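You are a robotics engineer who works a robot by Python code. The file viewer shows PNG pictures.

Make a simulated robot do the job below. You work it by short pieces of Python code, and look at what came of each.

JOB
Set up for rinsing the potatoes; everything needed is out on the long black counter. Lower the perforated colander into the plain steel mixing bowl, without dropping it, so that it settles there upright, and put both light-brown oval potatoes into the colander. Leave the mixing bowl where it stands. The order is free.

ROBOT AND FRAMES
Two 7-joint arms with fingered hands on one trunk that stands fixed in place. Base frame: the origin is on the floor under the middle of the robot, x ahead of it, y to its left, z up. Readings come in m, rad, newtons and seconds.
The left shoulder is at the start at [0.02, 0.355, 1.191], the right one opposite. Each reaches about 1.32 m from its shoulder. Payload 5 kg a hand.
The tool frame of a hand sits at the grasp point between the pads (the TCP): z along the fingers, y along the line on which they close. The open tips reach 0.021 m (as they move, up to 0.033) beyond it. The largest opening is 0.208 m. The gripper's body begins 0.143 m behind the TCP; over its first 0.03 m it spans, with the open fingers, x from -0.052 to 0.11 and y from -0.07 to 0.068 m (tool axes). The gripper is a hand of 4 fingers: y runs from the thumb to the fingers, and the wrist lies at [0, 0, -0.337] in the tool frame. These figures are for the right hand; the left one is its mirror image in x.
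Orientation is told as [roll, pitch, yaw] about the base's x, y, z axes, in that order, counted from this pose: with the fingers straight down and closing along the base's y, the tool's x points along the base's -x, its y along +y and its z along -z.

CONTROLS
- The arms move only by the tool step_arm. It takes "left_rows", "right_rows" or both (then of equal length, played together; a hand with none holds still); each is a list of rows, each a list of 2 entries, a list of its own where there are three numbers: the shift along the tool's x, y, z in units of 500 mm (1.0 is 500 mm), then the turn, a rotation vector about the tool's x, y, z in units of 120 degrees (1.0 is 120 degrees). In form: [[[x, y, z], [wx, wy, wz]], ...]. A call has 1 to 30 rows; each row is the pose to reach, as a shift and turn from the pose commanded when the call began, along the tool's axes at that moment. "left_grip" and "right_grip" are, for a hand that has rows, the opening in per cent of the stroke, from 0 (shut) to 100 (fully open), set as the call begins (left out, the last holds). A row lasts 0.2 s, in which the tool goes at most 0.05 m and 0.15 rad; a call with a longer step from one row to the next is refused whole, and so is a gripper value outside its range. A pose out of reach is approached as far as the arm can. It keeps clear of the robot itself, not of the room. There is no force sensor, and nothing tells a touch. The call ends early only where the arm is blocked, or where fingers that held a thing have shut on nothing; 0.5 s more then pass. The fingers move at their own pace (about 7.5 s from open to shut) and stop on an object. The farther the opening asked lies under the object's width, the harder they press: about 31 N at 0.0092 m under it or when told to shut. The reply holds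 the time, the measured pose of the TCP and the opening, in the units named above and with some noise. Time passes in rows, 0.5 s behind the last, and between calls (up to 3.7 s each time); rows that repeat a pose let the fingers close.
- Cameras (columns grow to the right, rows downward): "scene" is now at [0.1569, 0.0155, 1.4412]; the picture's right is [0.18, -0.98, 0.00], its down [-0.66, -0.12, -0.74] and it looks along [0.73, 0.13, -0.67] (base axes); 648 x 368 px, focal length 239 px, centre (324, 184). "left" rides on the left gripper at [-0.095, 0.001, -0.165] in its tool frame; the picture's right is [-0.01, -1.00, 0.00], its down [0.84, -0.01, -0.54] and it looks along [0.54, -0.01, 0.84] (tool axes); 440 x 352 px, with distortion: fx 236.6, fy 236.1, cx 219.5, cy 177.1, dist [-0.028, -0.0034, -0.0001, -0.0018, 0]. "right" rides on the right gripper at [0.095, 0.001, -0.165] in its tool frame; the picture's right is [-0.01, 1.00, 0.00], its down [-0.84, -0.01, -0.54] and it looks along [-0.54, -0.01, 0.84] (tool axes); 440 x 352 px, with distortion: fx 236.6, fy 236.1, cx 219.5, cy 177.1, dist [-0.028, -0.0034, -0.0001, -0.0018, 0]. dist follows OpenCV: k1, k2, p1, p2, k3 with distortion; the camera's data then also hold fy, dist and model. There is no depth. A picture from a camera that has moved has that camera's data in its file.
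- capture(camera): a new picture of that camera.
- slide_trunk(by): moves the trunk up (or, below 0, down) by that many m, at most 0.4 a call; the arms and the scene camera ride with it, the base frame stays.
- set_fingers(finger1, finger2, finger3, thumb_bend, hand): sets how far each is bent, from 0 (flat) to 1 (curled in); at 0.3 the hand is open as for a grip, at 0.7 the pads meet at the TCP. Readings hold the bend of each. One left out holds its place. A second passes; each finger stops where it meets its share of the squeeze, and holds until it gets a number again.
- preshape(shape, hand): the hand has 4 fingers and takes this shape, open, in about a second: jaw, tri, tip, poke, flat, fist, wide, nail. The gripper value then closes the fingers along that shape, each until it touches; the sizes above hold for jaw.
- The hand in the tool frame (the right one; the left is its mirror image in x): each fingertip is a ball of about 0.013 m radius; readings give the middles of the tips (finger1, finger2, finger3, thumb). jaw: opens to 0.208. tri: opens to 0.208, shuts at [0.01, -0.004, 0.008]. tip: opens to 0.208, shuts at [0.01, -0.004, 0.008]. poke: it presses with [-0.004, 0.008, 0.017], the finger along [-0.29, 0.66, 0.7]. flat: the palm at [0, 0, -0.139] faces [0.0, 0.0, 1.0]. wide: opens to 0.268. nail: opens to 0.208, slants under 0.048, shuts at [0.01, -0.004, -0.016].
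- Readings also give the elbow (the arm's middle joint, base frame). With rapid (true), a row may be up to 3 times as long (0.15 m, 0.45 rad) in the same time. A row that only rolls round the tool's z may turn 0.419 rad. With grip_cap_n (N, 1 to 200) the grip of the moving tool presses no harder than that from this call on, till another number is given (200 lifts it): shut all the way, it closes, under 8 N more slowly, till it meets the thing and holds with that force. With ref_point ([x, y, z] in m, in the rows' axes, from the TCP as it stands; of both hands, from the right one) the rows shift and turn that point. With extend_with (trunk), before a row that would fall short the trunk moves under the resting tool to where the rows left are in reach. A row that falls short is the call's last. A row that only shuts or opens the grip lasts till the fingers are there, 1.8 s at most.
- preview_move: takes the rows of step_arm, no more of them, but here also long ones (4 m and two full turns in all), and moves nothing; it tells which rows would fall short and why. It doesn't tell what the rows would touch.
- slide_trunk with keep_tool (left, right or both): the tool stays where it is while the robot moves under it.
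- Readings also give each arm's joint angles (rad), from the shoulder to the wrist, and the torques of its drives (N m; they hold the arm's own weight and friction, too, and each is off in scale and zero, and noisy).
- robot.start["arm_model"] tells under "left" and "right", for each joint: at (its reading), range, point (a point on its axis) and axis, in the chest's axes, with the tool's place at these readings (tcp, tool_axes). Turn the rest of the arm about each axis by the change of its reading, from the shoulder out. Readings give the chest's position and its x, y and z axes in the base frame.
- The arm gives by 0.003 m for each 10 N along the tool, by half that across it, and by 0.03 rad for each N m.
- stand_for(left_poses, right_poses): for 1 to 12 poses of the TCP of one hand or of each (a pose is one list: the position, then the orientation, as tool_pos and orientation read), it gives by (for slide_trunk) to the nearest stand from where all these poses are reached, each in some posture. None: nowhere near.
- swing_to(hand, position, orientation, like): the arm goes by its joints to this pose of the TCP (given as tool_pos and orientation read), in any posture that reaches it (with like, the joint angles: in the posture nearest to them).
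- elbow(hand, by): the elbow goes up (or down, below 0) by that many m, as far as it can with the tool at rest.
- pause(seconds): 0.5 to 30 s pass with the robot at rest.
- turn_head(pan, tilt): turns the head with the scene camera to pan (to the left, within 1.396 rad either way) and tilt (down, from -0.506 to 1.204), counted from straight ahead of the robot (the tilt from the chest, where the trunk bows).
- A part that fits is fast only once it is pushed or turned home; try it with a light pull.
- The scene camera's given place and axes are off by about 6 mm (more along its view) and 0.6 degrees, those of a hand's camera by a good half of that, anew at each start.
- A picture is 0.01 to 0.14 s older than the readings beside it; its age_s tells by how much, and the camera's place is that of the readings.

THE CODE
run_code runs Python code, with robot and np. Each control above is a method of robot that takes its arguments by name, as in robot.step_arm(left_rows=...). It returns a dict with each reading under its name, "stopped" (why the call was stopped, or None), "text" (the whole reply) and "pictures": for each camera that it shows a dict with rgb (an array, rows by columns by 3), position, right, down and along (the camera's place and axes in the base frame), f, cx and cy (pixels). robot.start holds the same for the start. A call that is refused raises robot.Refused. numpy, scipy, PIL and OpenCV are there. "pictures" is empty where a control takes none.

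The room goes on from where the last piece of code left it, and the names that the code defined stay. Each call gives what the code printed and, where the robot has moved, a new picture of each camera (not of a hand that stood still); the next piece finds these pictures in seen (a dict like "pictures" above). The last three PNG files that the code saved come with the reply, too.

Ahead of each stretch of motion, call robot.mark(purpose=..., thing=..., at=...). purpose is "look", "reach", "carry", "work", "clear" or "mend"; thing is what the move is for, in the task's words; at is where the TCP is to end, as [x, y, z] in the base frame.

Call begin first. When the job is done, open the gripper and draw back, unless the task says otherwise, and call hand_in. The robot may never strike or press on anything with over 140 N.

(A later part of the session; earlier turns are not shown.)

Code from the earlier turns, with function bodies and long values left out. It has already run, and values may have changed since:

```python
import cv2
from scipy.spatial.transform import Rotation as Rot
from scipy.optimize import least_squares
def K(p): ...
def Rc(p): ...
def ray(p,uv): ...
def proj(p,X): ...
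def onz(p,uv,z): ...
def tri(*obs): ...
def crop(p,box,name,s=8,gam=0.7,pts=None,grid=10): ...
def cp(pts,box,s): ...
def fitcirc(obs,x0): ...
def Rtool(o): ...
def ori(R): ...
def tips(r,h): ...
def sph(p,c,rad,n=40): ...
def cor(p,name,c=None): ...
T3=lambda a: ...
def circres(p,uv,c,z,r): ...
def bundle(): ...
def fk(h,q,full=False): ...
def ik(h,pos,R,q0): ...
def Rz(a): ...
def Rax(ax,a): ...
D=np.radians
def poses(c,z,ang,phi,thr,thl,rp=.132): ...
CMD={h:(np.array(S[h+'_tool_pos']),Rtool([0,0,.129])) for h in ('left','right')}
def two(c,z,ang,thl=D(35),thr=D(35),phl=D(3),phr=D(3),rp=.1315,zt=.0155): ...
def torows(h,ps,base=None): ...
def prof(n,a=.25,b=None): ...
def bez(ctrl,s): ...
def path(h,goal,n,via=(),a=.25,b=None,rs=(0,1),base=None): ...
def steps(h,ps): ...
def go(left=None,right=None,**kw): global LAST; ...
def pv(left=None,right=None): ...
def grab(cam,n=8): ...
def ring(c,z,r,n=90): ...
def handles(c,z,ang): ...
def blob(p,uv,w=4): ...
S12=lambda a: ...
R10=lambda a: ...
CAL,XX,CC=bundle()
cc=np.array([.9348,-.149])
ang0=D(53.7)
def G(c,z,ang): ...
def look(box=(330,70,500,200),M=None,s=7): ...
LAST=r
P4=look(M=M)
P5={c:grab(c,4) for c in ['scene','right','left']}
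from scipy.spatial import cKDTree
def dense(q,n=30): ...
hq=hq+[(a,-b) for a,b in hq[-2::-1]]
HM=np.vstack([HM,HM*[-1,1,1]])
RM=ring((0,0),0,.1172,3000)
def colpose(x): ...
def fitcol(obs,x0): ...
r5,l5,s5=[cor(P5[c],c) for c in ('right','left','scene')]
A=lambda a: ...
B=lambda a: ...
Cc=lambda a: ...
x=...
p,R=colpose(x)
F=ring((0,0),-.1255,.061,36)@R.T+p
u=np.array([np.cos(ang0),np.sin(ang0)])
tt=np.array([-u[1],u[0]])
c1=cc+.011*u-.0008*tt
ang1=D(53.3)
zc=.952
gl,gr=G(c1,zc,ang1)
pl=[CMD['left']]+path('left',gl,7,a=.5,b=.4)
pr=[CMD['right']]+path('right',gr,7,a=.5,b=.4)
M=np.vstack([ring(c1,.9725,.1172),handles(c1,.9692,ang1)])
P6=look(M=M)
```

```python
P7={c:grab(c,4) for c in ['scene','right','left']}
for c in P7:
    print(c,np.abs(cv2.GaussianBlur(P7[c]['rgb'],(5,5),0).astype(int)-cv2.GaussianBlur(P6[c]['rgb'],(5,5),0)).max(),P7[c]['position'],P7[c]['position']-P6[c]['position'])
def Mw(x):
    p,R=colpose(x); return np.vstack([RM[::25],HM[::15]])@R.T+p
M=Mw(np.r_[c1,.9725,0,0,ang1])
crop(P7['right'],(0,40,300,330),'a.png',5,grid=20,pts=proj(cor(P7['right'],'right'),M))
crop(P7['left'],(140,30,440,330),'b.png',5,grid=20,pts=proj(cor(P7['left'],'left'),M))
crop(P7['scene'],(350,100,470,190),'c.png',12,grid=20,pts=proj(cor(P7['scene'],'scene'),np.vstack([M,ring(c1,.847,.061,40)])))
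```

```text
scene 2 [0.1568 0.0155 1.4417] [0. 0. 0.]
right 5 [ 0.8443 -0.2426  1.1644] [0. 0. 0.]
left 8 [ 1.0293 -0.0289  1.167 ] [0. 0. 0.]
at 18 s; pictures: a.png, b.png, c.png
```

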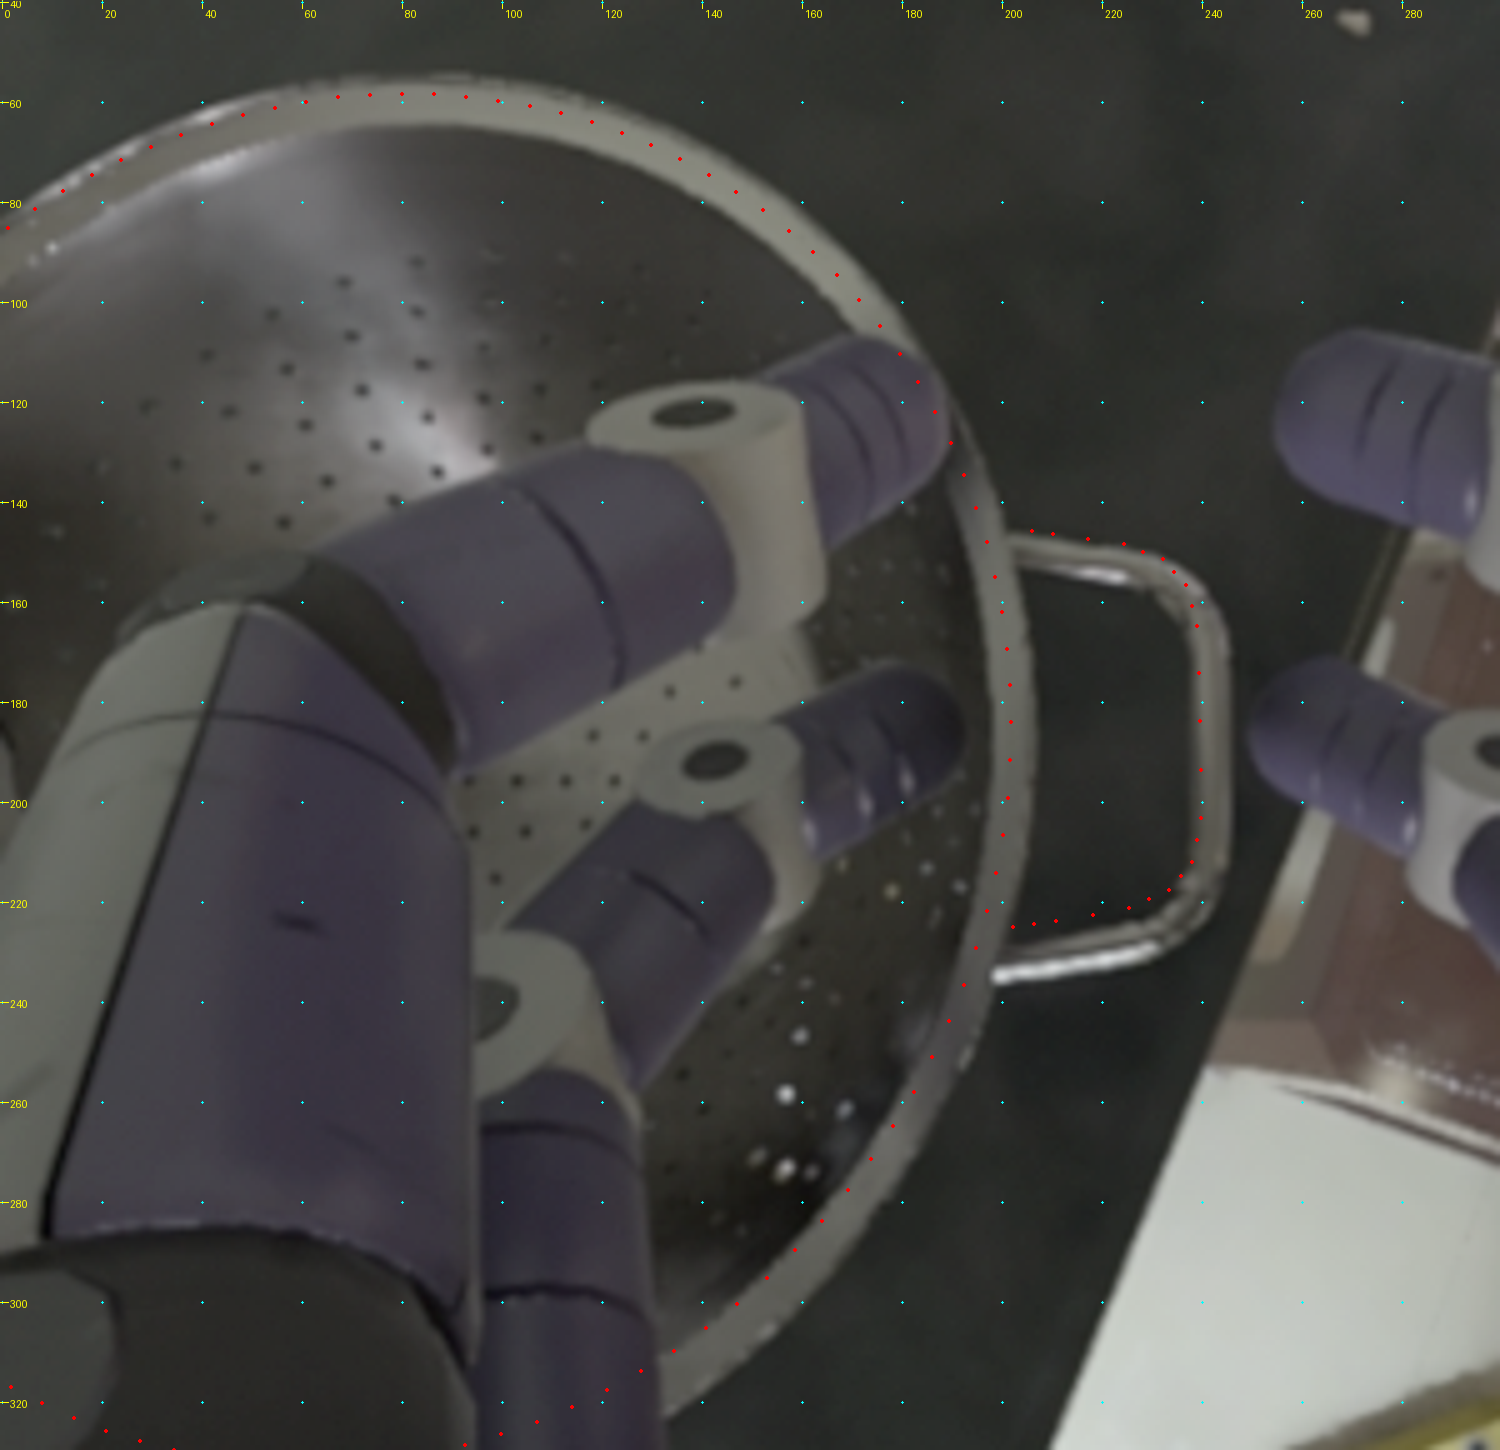

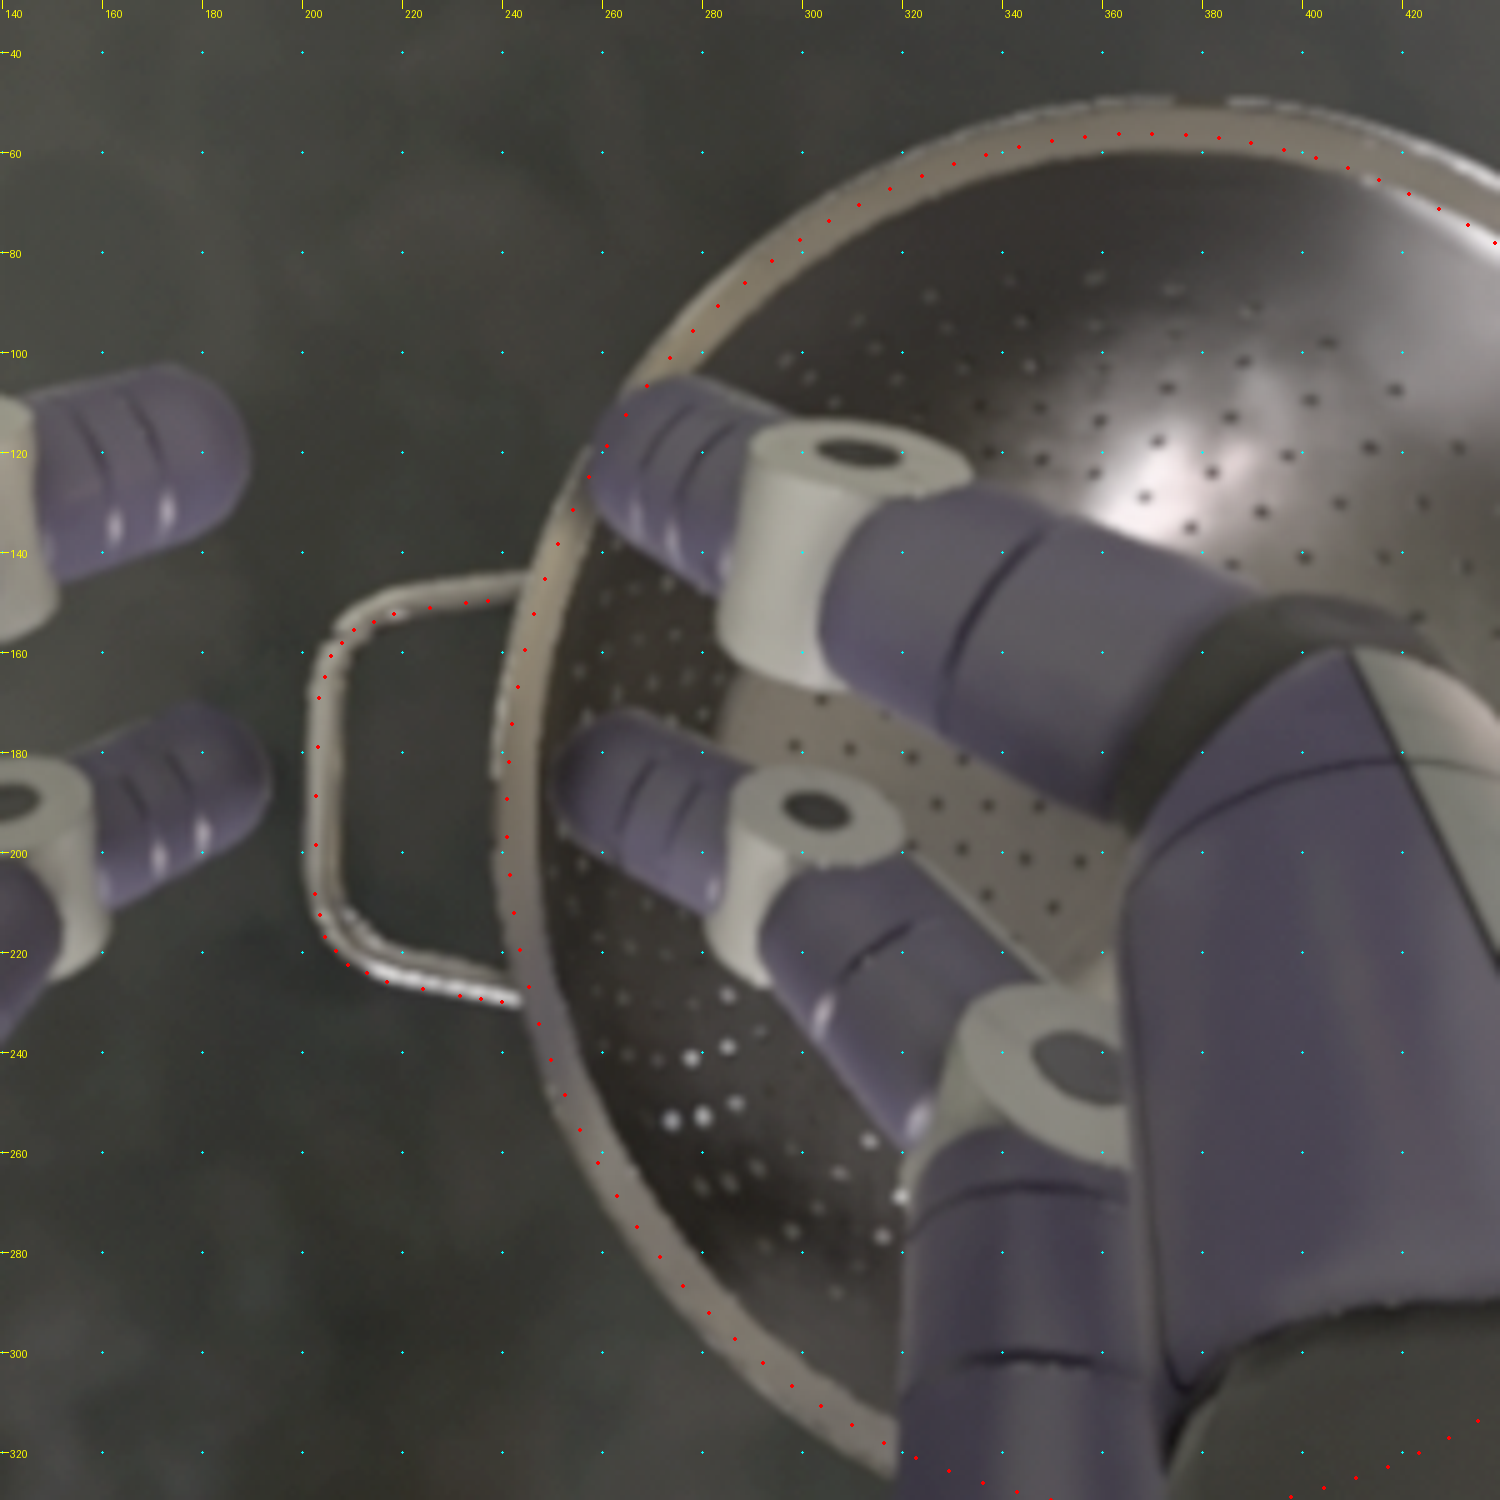

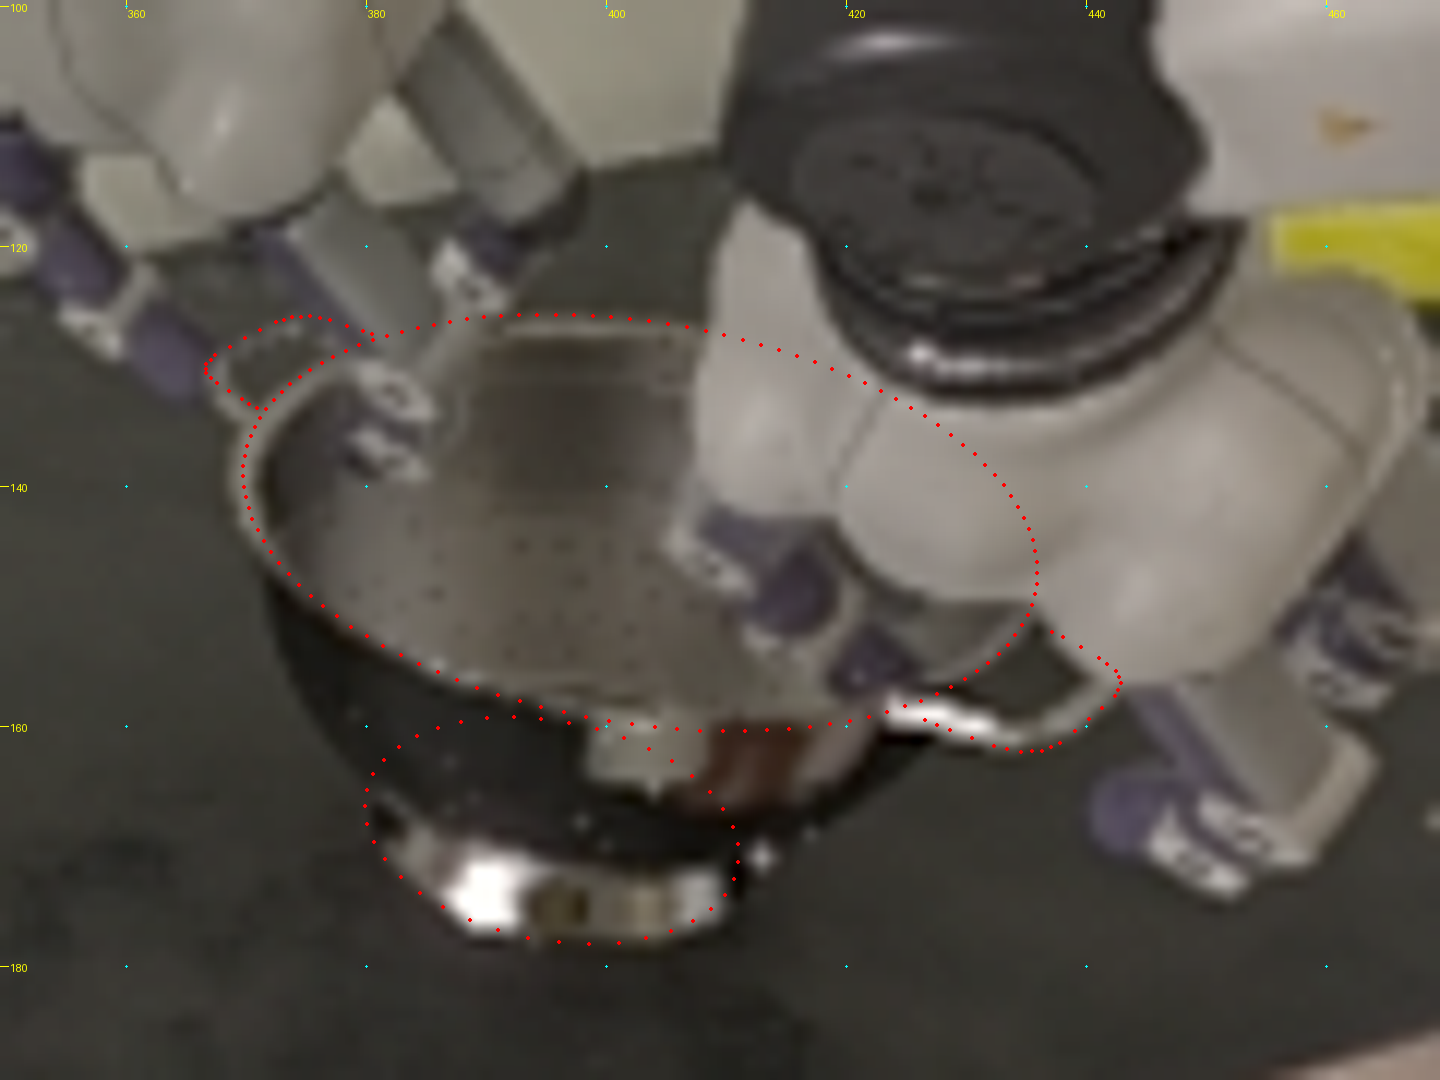

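```python
def sf(h,**kw):
    global LAST
    r=robot.set_fingers(hand=h,**kw); LAST=r; print(r['stopped'],r['time'])
    for k in ('left','right'):
        if k+'_bend' in r: print(k,np.array(r[k+'_tool_pos'])-CMD[k][0],r[k+'_bend'],r[k+'_fingertips'],r[k+'_gripper_width'],r[k+'_joint torques'])
    return r
robot.mark(purpose='reach',thing='colander',at=list(map(float,CMD['left'][0])))
r=sf('left',finger2=.662,finger3=.614,thumb_bend=.56)
r=sf('right',finger2=.662,finger3=.614,thumb_bend=.56)
P8=look(M=M)
```

```text
None 19.8
left [0.0005 0.0005 0.0008] [0.6, 0.66, 0.61, 0.56] [[-0.0287, 0.0374, 0.0098], [0.0289, 0.0242, 0.0077], [0.0288, -0.0368, 0.0079], [-0.0294, -0.0487, 0.0074]] 0.0722 [71.45, 5.55, 25.92, -3.25, -0.48, -3.54, -1.24]
right [-0.0002  0.001  -0.0007] [0.6, 0.6, 0.6, 0.6] [[0.0292, 0.0386, 0.0078], [-0.0294, 0.0385, 0.0095], [-0.0293, -0.0377, 0.0085], [0.0288, -0.0388, 0.0081]] 0.0506 [66.2, -1.2, 21.97, -14.71, -3.2, 1.09, -0.7]
None 21.2
left [0.0007 0.0009 0.0007] [0.6, 0.66, 0.61, 0.56] [[-0.0287, 0.0374, 0.0098], [0.0289, 0.0242, 0.0077], [0.0288, -0.0368, 0.0079], [-0.0294, -0.0487, 0.0074]] 0.0722 [69.72, 2.26, 26.26, -1.72, -0.37, -3.54, -0.88]
right [-0.0009  0.0026  0.0005] [0.6, 0.66, 0.61, 0.56] [[0.0292, 0.0386, 0.0078], [-0.0288, 0.0227, 0.0091], [-0.029, -0.035, 0.0087], [0.0291, -0.0486, 0.008]] 0.0723 [64.81, 4.39, 21.21, -13.53, -3.0, 1.93, -0.85]
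at 21 s; pictures: scene, right, left, a.png, b.png, c.png
```

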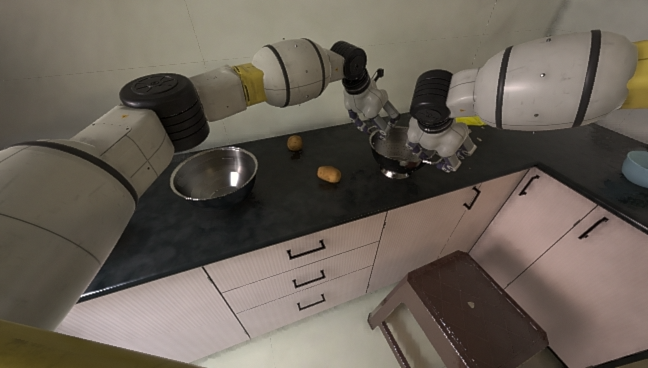

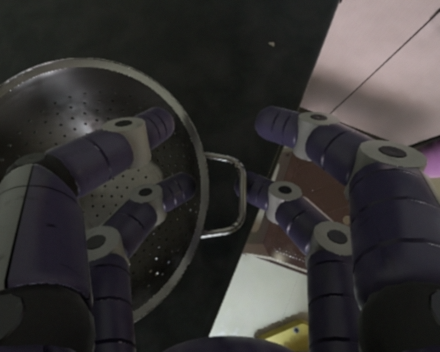

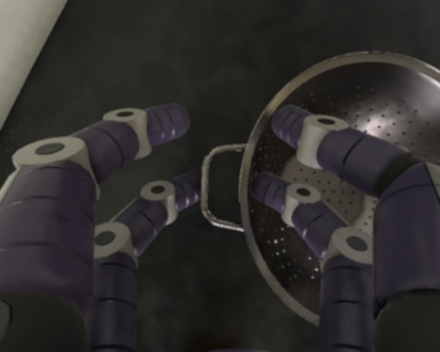

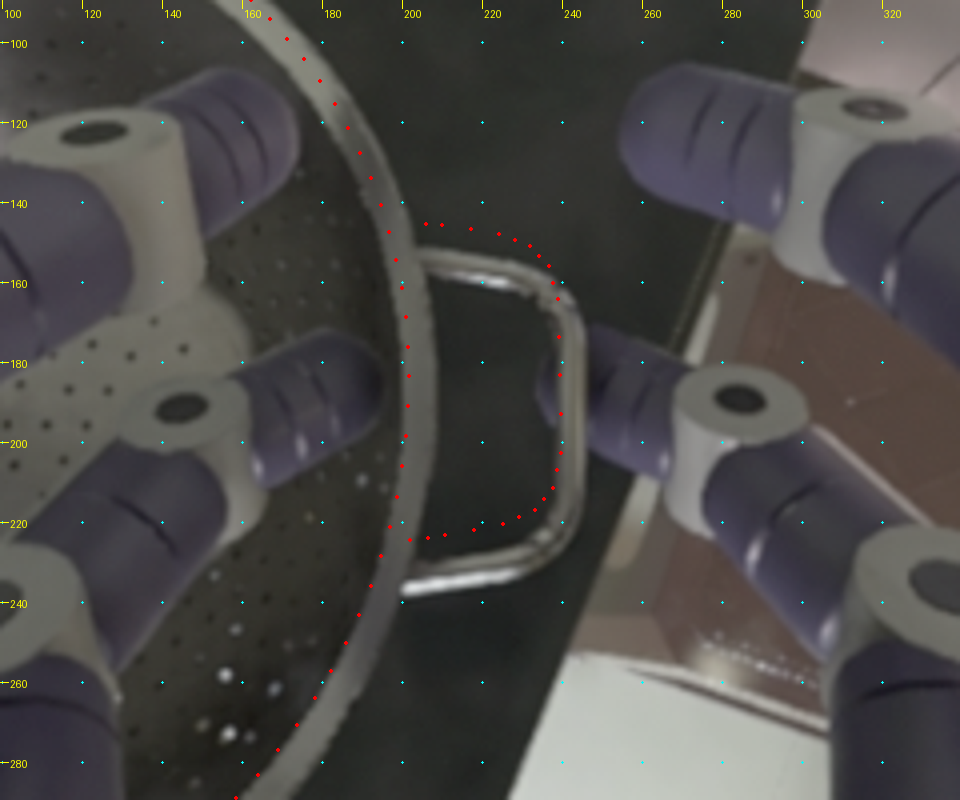

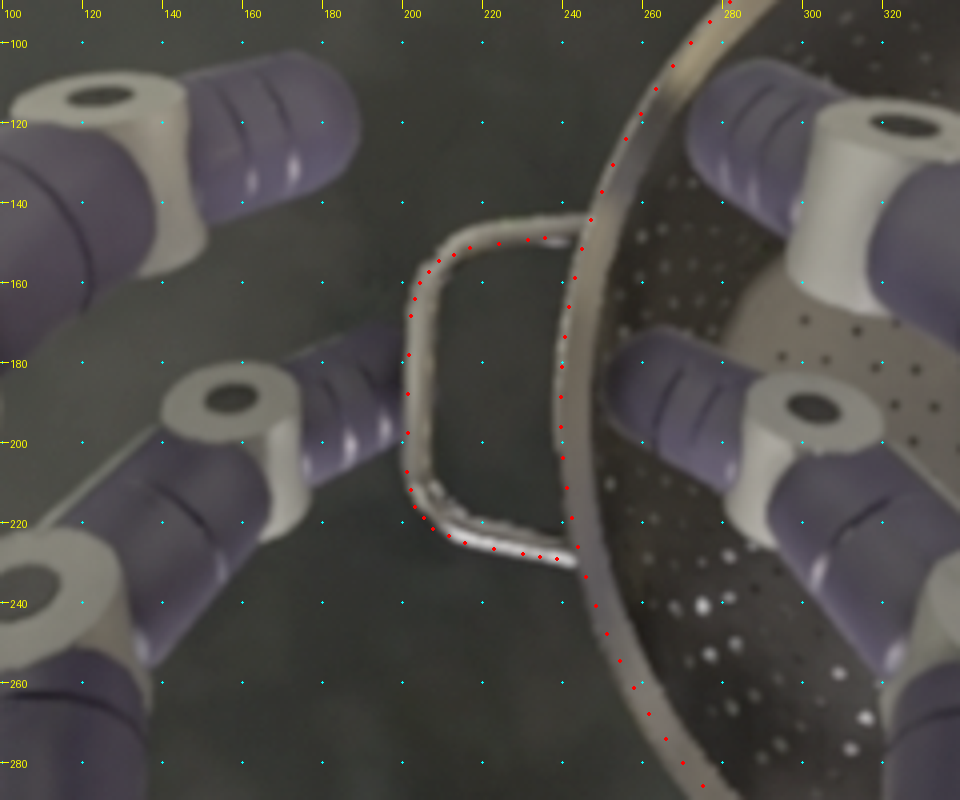

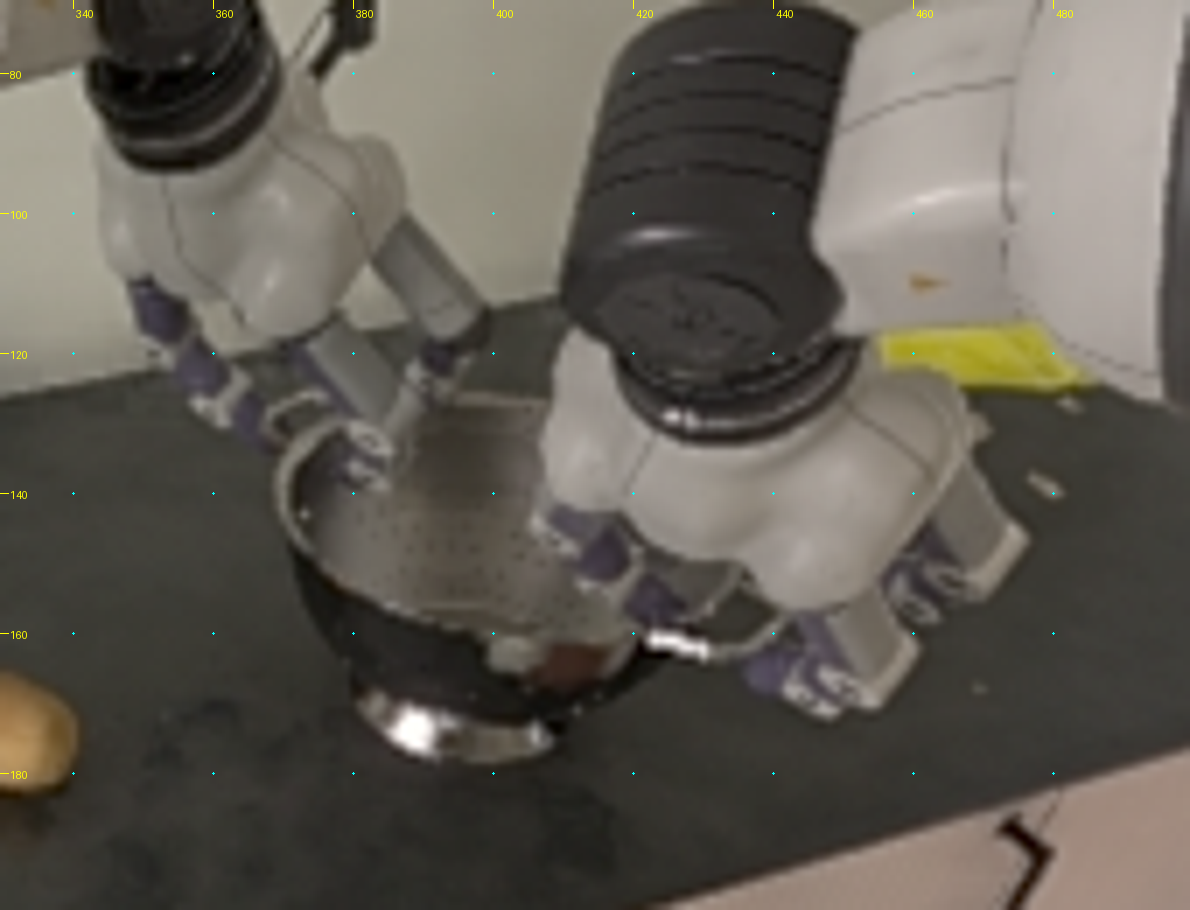

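```python
bc=CC['bowl'][:2]; ang2=ang1+D(62)
robot.mark(purpose='carry',thing='colander',at=list(map(float,G(bc,zc+.004,ang2)[1][0])))
seq=[G(c1,zc+.02*s,ang1) for s in prof(4,.5,.4)]
r=go([s[0] for s in seq],[s[1] for s in seq])
M=Mw(np.r_[c1,.9925,0,0,ang1])
P9=look(M=M)
```

```text
stopped: None t 22.6
left pos [1.0369, -0.0447, 0.9956] err [0.0003 0.001  0.0004] rot err [-0.0004  0.0023 -0.001 ] w 0.0721
  bend [0.6, 0.66, 0.6, 0.56] tips [[-0.0287, 0.0374, 0.0098], [0.0294, 0.0229, 0.008], [0.0288, -0.0372, 0.0098], [-0.0294, -0.0487, 0.0074]]
  q [1.682, 0.124, -1.611, 0.906, -1.534, 1.011, -1.405] tau [73.46, 1.59, 27.49, -0.68, 0.53, -4.25, -0.87]
right pos [0.8757, -0.2558, 0.9972] err [-0.0007  0.0014  0.0004] rot err [ 0.004  -0.0034 -0.0017] w 0.0723
  bend [0.6, 0.66, 0.61, 0.56] tips [[0.0292, 0.0386, 0.0078], [-0.0287, 0.024, 0.0082], [-0.0289, -0.036, 0.0071], [0.0291, -0.0486, 0.008]]
  q [2.028, 0.391, -2.065, 1.663, -1.861, 1.41, 0.356] tau [65.7, 0.78, 24.51, -14.62, -3.8, 0.26, -0.83]
at 23 s; pictures: scene, right, left, a.png, b.png, c.png
```

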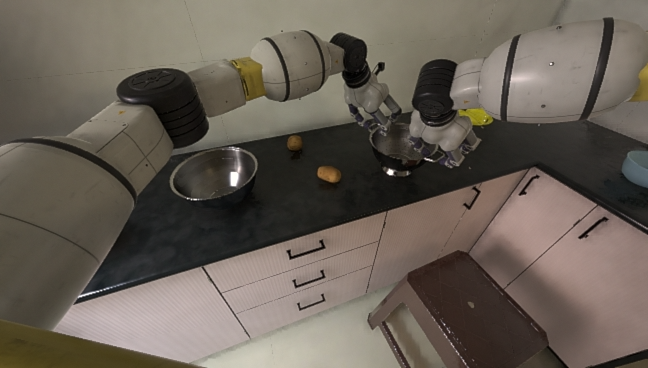

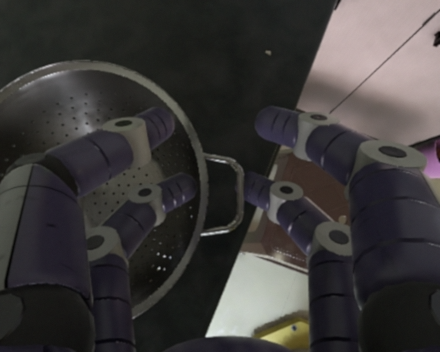

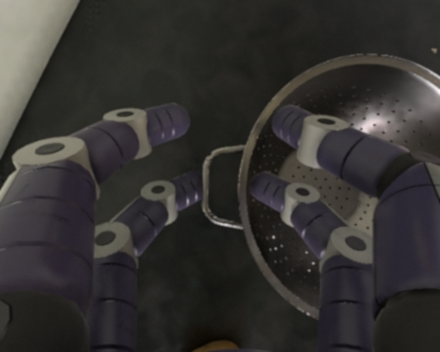

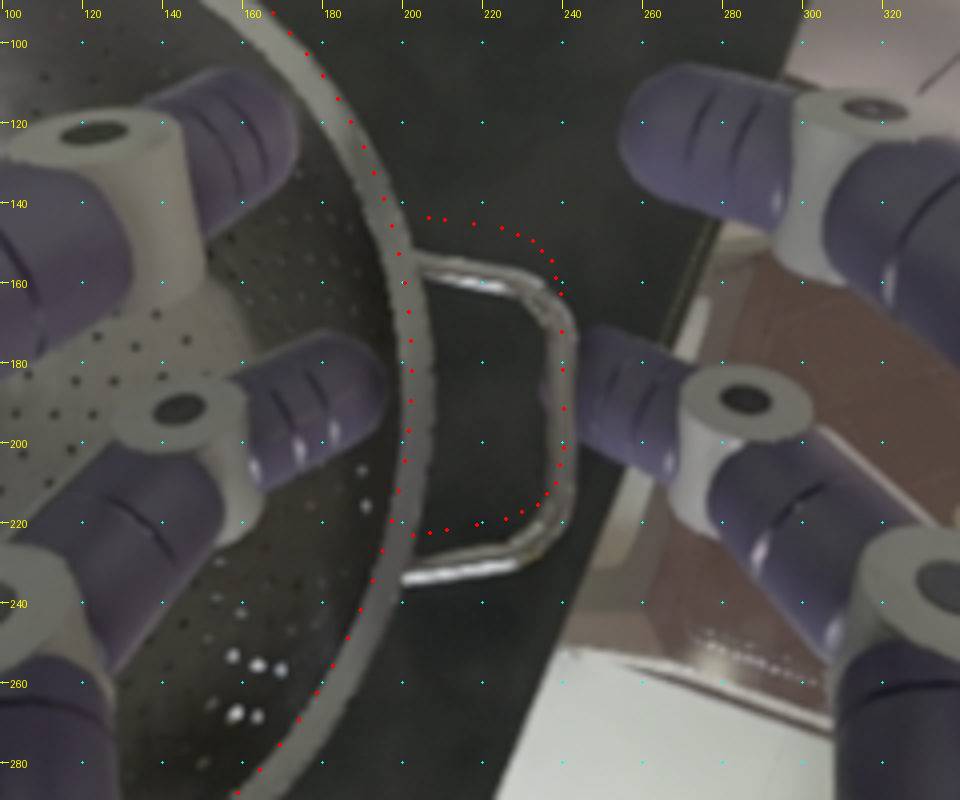

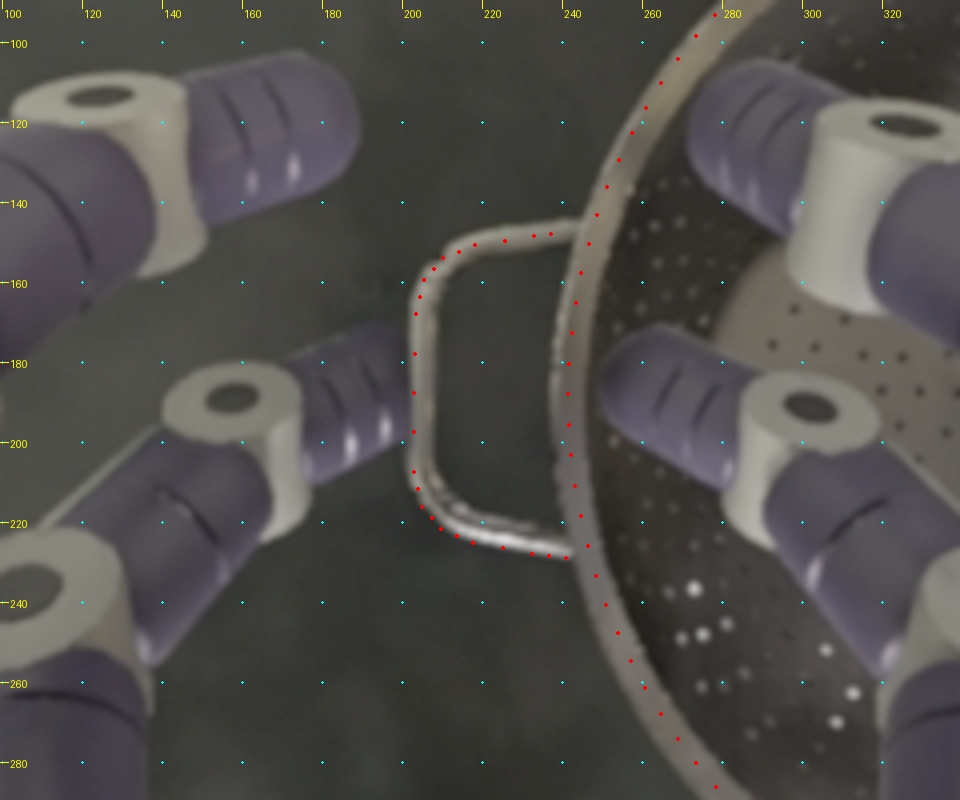

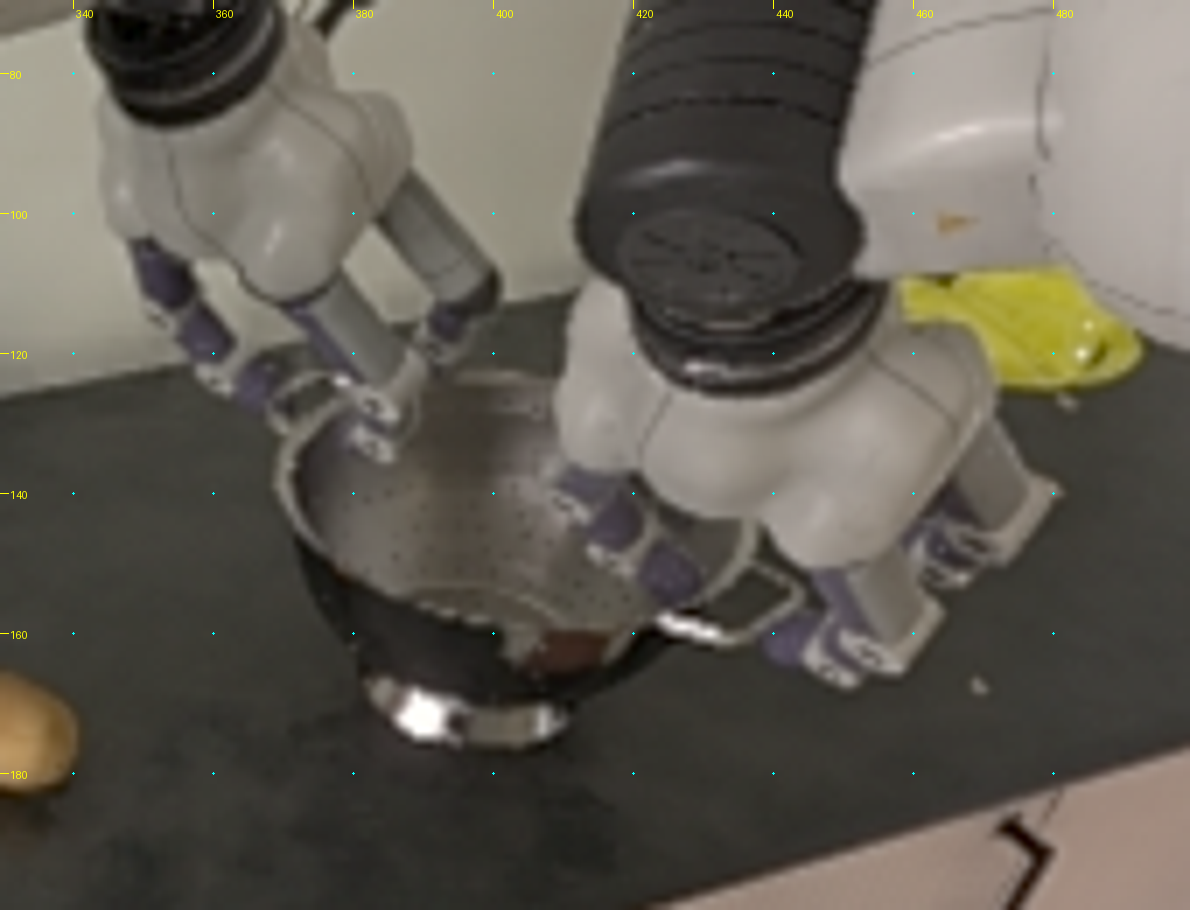

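```python
from scipy.ndimage import map_coordinates, gaussian_filter
def autofit(P,x0,verbose=True):
    # maximise brightness contrast of the rim flange and handles in the hand cameras + scene
    cams=[cor(P[c],c) for c in ('right','left','scene')]
    G_=[gaussian_filter(np.log(c['rgb'].astype(float)[...,1]+10),.8) for c in cams]
    n=240; ri_,rm_,ro_=[ring((0,0),0,r,n) for r in (.1095,.1172,.125)]
    hm=HM[::6]
    def sc_(x):
        p,R=colpose(x); s=0
        for c,g in zip(cams,G_):
            v=[]
            for m in (ri_,rm_,ro_):
                q=proj(c,m@R.T+p); v.append(map_coordinates(g,[q[:,1],q[:,0]],order=1,cval=np.nan))
            d=np.clip(v[1]-v[0],0,.5)+np.clip(v[1]-v[2],0,.7); s+=np.nansum(d)
            q=proj(c,hm@R.T+p); s+=np.nansum(np.clip(map_coordinates(g,[q[:,1],q[:,0]],order=1,cval=np.nan)-3.7,0,.9))*.5
        return -s
    from scipy.optimize import minimize
    sc0=np.array([.002,.002,.003,.02,.02,.02])
    o=minimize(lambda y:sc_(x0+y*sc0),np.zeros(6),method='Nelder-Mead',options=dict(initial_simplex=np.vstack([np.zeros(6),np.eye(6)]),maxiter=1500,xatol=.02,fatol=.01))
    x=x0+o.x*sc0
    if verbose: print(round(o.fun,1),x[:3],np.degrees(x[3:]))
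    return x,o.fun
P9={c:grab(c,4) for c in ['scene','right','left']}
best=min([autofit(P9,np.r_[c1+.003*tt,.988,D(a),0,ang1-D(1.5)]) for a in (-6,-3,0,3)],key=lambda t:t[1])[0]
M=Mw(best); p,R=colpose(best)
crop(P9['right'],(0,40,300,330),'a.png',4,grid=20,pts=proj(cor(P9['right'],'right'),M))
crop(P9['left'],(140,30,440,330),'b.png',4,grid=20,pts=proj(cor(P9['left'],'left'),M))
crop(P9['scene'],(350,100,470,190),'c.png',10,grid=20,pts=proj(cor(P9['scene'],'scene'),np.vstack([M,ring((0,0),-.1255,.061,40)@R.T+p])))
print((tips(LAST,'left')-p)@R,(tips(LAST,'right')-p)@R)
x9=best
```

```text
-444.1 [ 0.9383 -0.1392  0.9834] [-2.1927 -0.0542 50.9181]
-444.6 [ 0.9391 -0.1394  0.9827] [-2.053  -0.2175 51.24  ]
-444.7 [ 0.9391 -0.1394  0.9827] [-2.0533 -0.1591 51.2663]
-434.8 [ 0.9398 -0.1391  0.9814] [-1.019  -1.5007 51.291 ]
[[ 0.1737 -0.0455  0.0181]
 [ 0.1566  0.0037 -0.0114]
 [ 0.0966  0.0001 -0.0109]
 [ 0.0878 -0.0478  0.023 ]] [[-0.1684 -0.0529  0.0246]
 [-0.1543 -0.007  -0.0108]
 [-0.0944 -0.0042 -0.0083]
 [-0.0813 -0.0501  0.027 ]]
at 23 s; pictures: a.png, b.png, c.png
```

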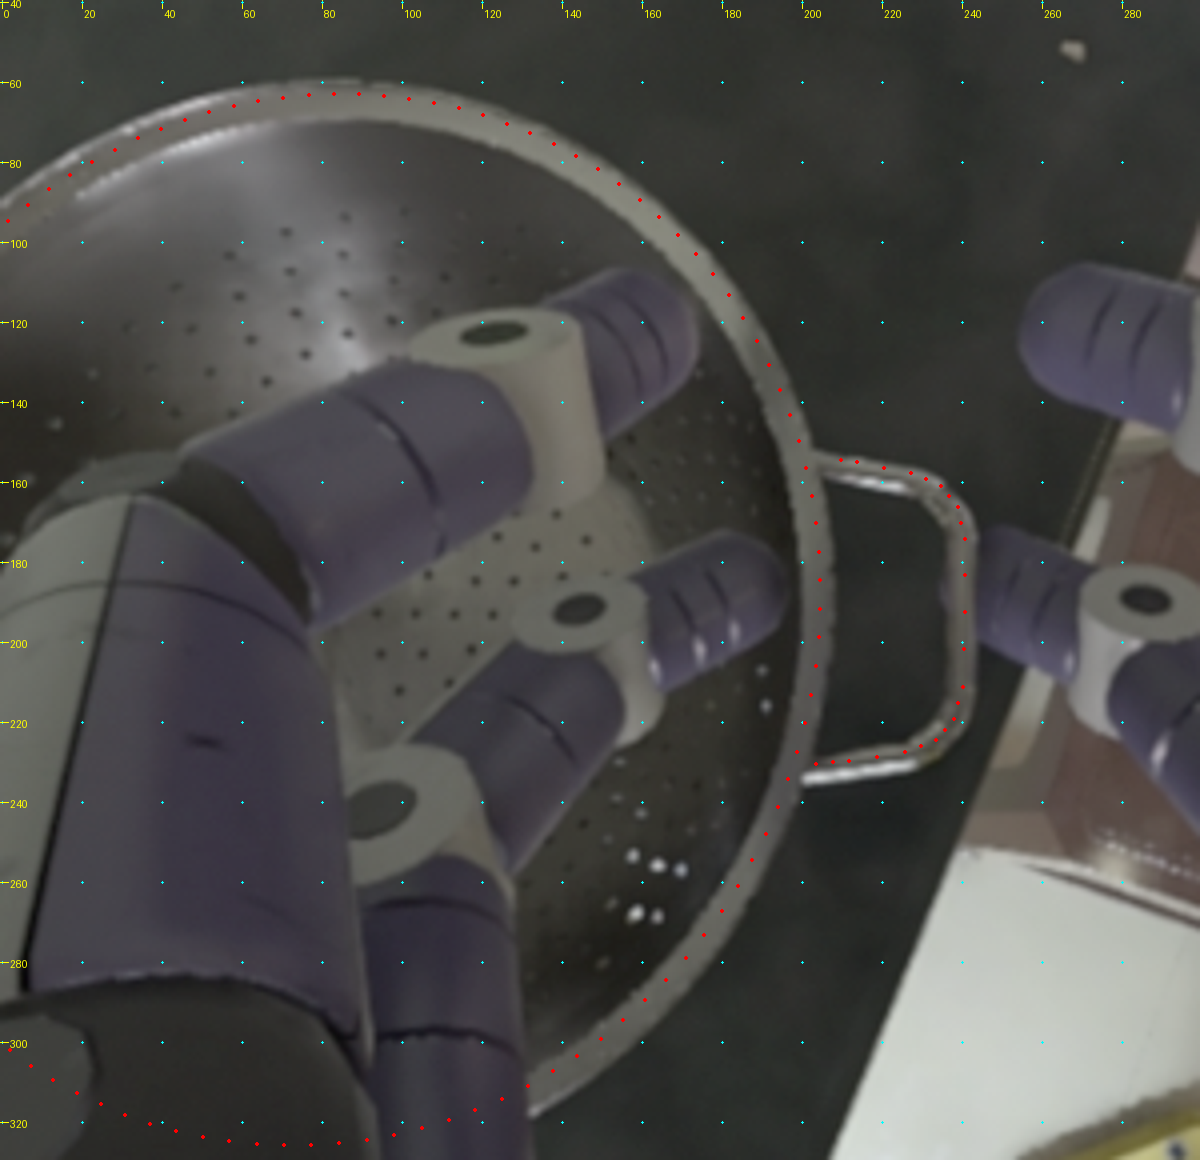

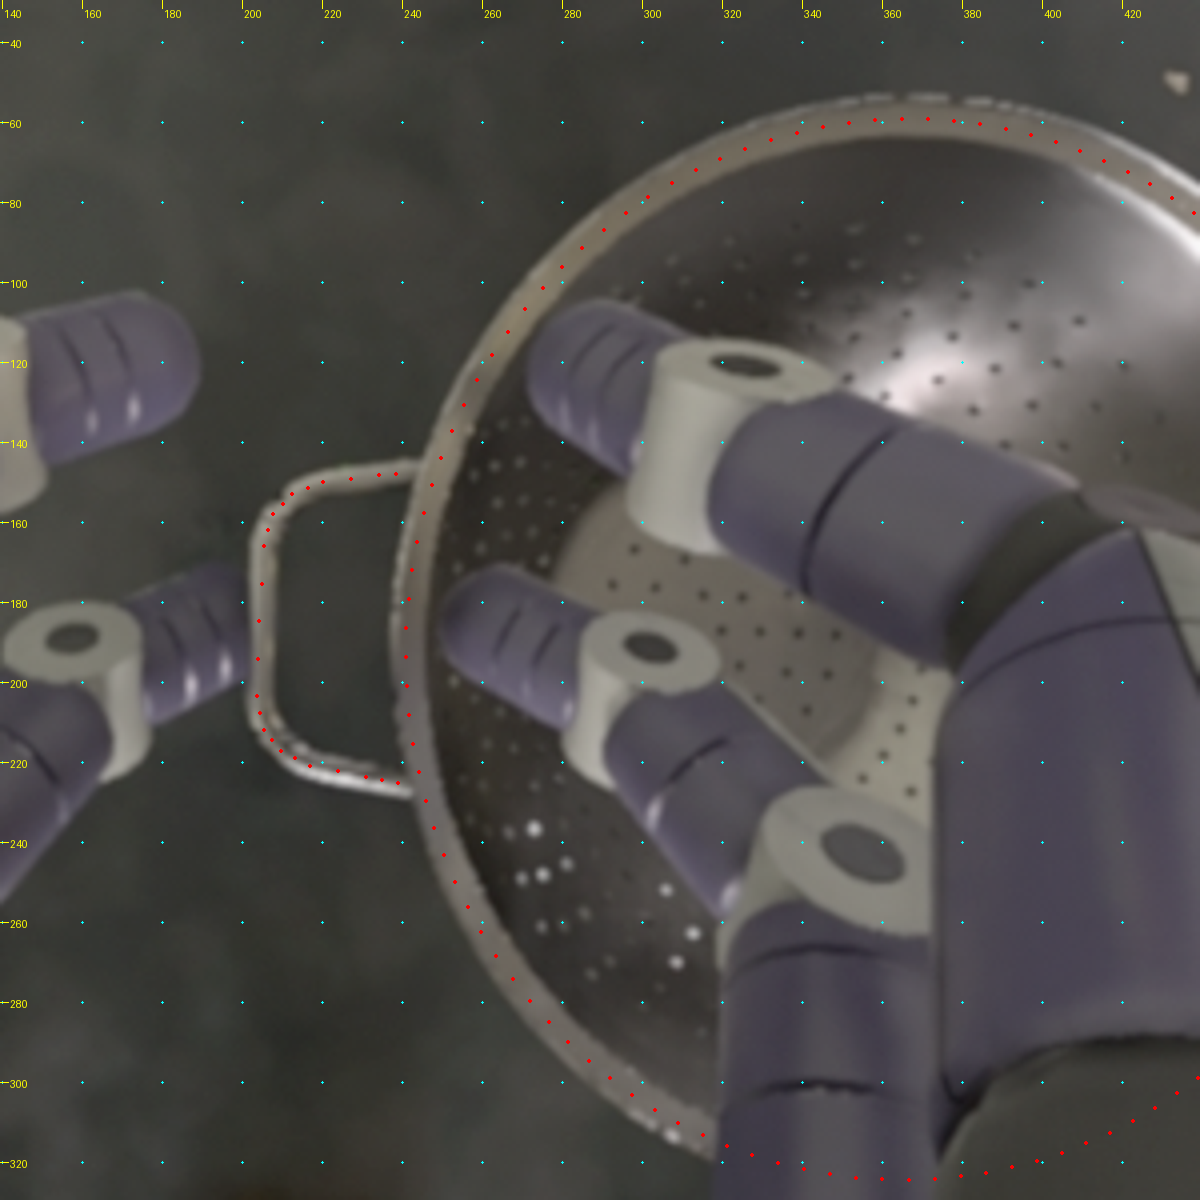

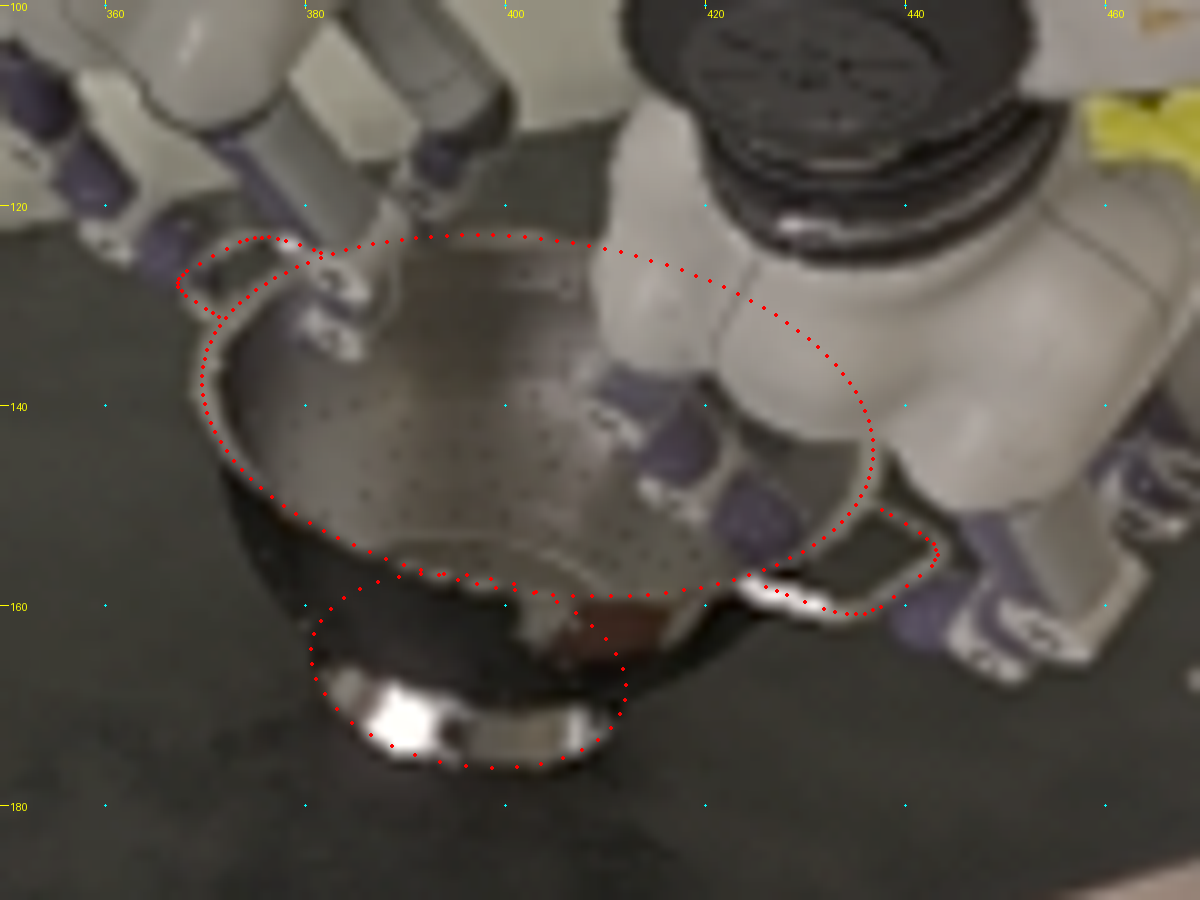

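```python
r=sf('left',finger2=.681)
r=sf('right',finger2=.681)
P10=look(M=M)
best=min([autofit(P10,x9+[0,0,dz,0,0,0]) for dz in (0,.004,.008)],key=lambda t:t[1])[0]; x10=best
p,R=colpose(best); print((tips(LAST,'left')-p)@R,(tips(LAST,'right')-p)@R)
```

```text
None 24.6
left [0.0004 0.0009 0.0002] [0.6, 0.68, 0.6, 0.56] [[-0.0287, 0.0374, 0.0098], [0.0283, 0.0155, 0.01], [0.029, -0.0377, 0.0086], [-0.0294, -0.0487, 0.0074]] 0.0721 [74.63, 2.48, 26.1, -1.1, 0.67, -4.23, -0.95]
right [-0.0006  0.0012  0.0006] [0.6, 0.66, 0.62, 0.56] [[0.0292, 0.0386, 0.0078], [-0.0295, 0.0244, 0.009], [-0.0286, -0.034, 0.0087], [0.0291, -0.0486, 0.008]] 0.0723 [66.91, -0.77, 23.31, -14.25, -3.67, 0.69, -0.56]
None 25.9
left [0.0002 0.0005 0.0002] [0.6, 0.68, 0.61, 0.56] [[-0.0287, 0.0374, 0.0098], [0.0291, 0.0179, 0.01], [0.0292, -0.0366, 0.0093], [-0.0294, -0.0487, 0.0074]] 0.0721 [71.5, 2.19, 28.51, -2.39, 0.29, -4.05, -0.63]
right [-0.0005  0.0015  0.0007] [0.6, 0.66, 0.62, 0.56] [[0.0292, 0.0386, 0.0078], [-0.0291, 0.022, 0.0086], [-0.029, -0.0332, 0.0092], [0.0291, -0.0486, 0.008]] 0.0723 [65.29, 1.82, 24.25, -14.96, -3.52, 0.14, -0.72]
-441.6 [ 0.94   -0.1405  0.9846] [-1.2614 -0.1614 51.6132]
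-440.4 [ 0.9393 -0.1403  0.9853] [-1.2371 -0.0368 51.2576]
-441.6 [ 0.94   -0.1405  0.9846] [-1.2329 -0.1449 51.619 ]
[[ 0.1733 -0.0451  0.0167]
 [ 0.1514  0.0023 -0.0149]
 [ 0.097   0.0012 -0.0127]
 [ 0.0873 -0.0468  0.0216]] [[-0.1682 -0.0503  0.0238]
 [-0.1518 -0.0048 -0.0128]
 [-0.0966 -0.0037 -0.0115]
 [-0.0811 -0.0478  0.0263]]
at 26 s; pictures: scene, a.png, b.png, c.png
```

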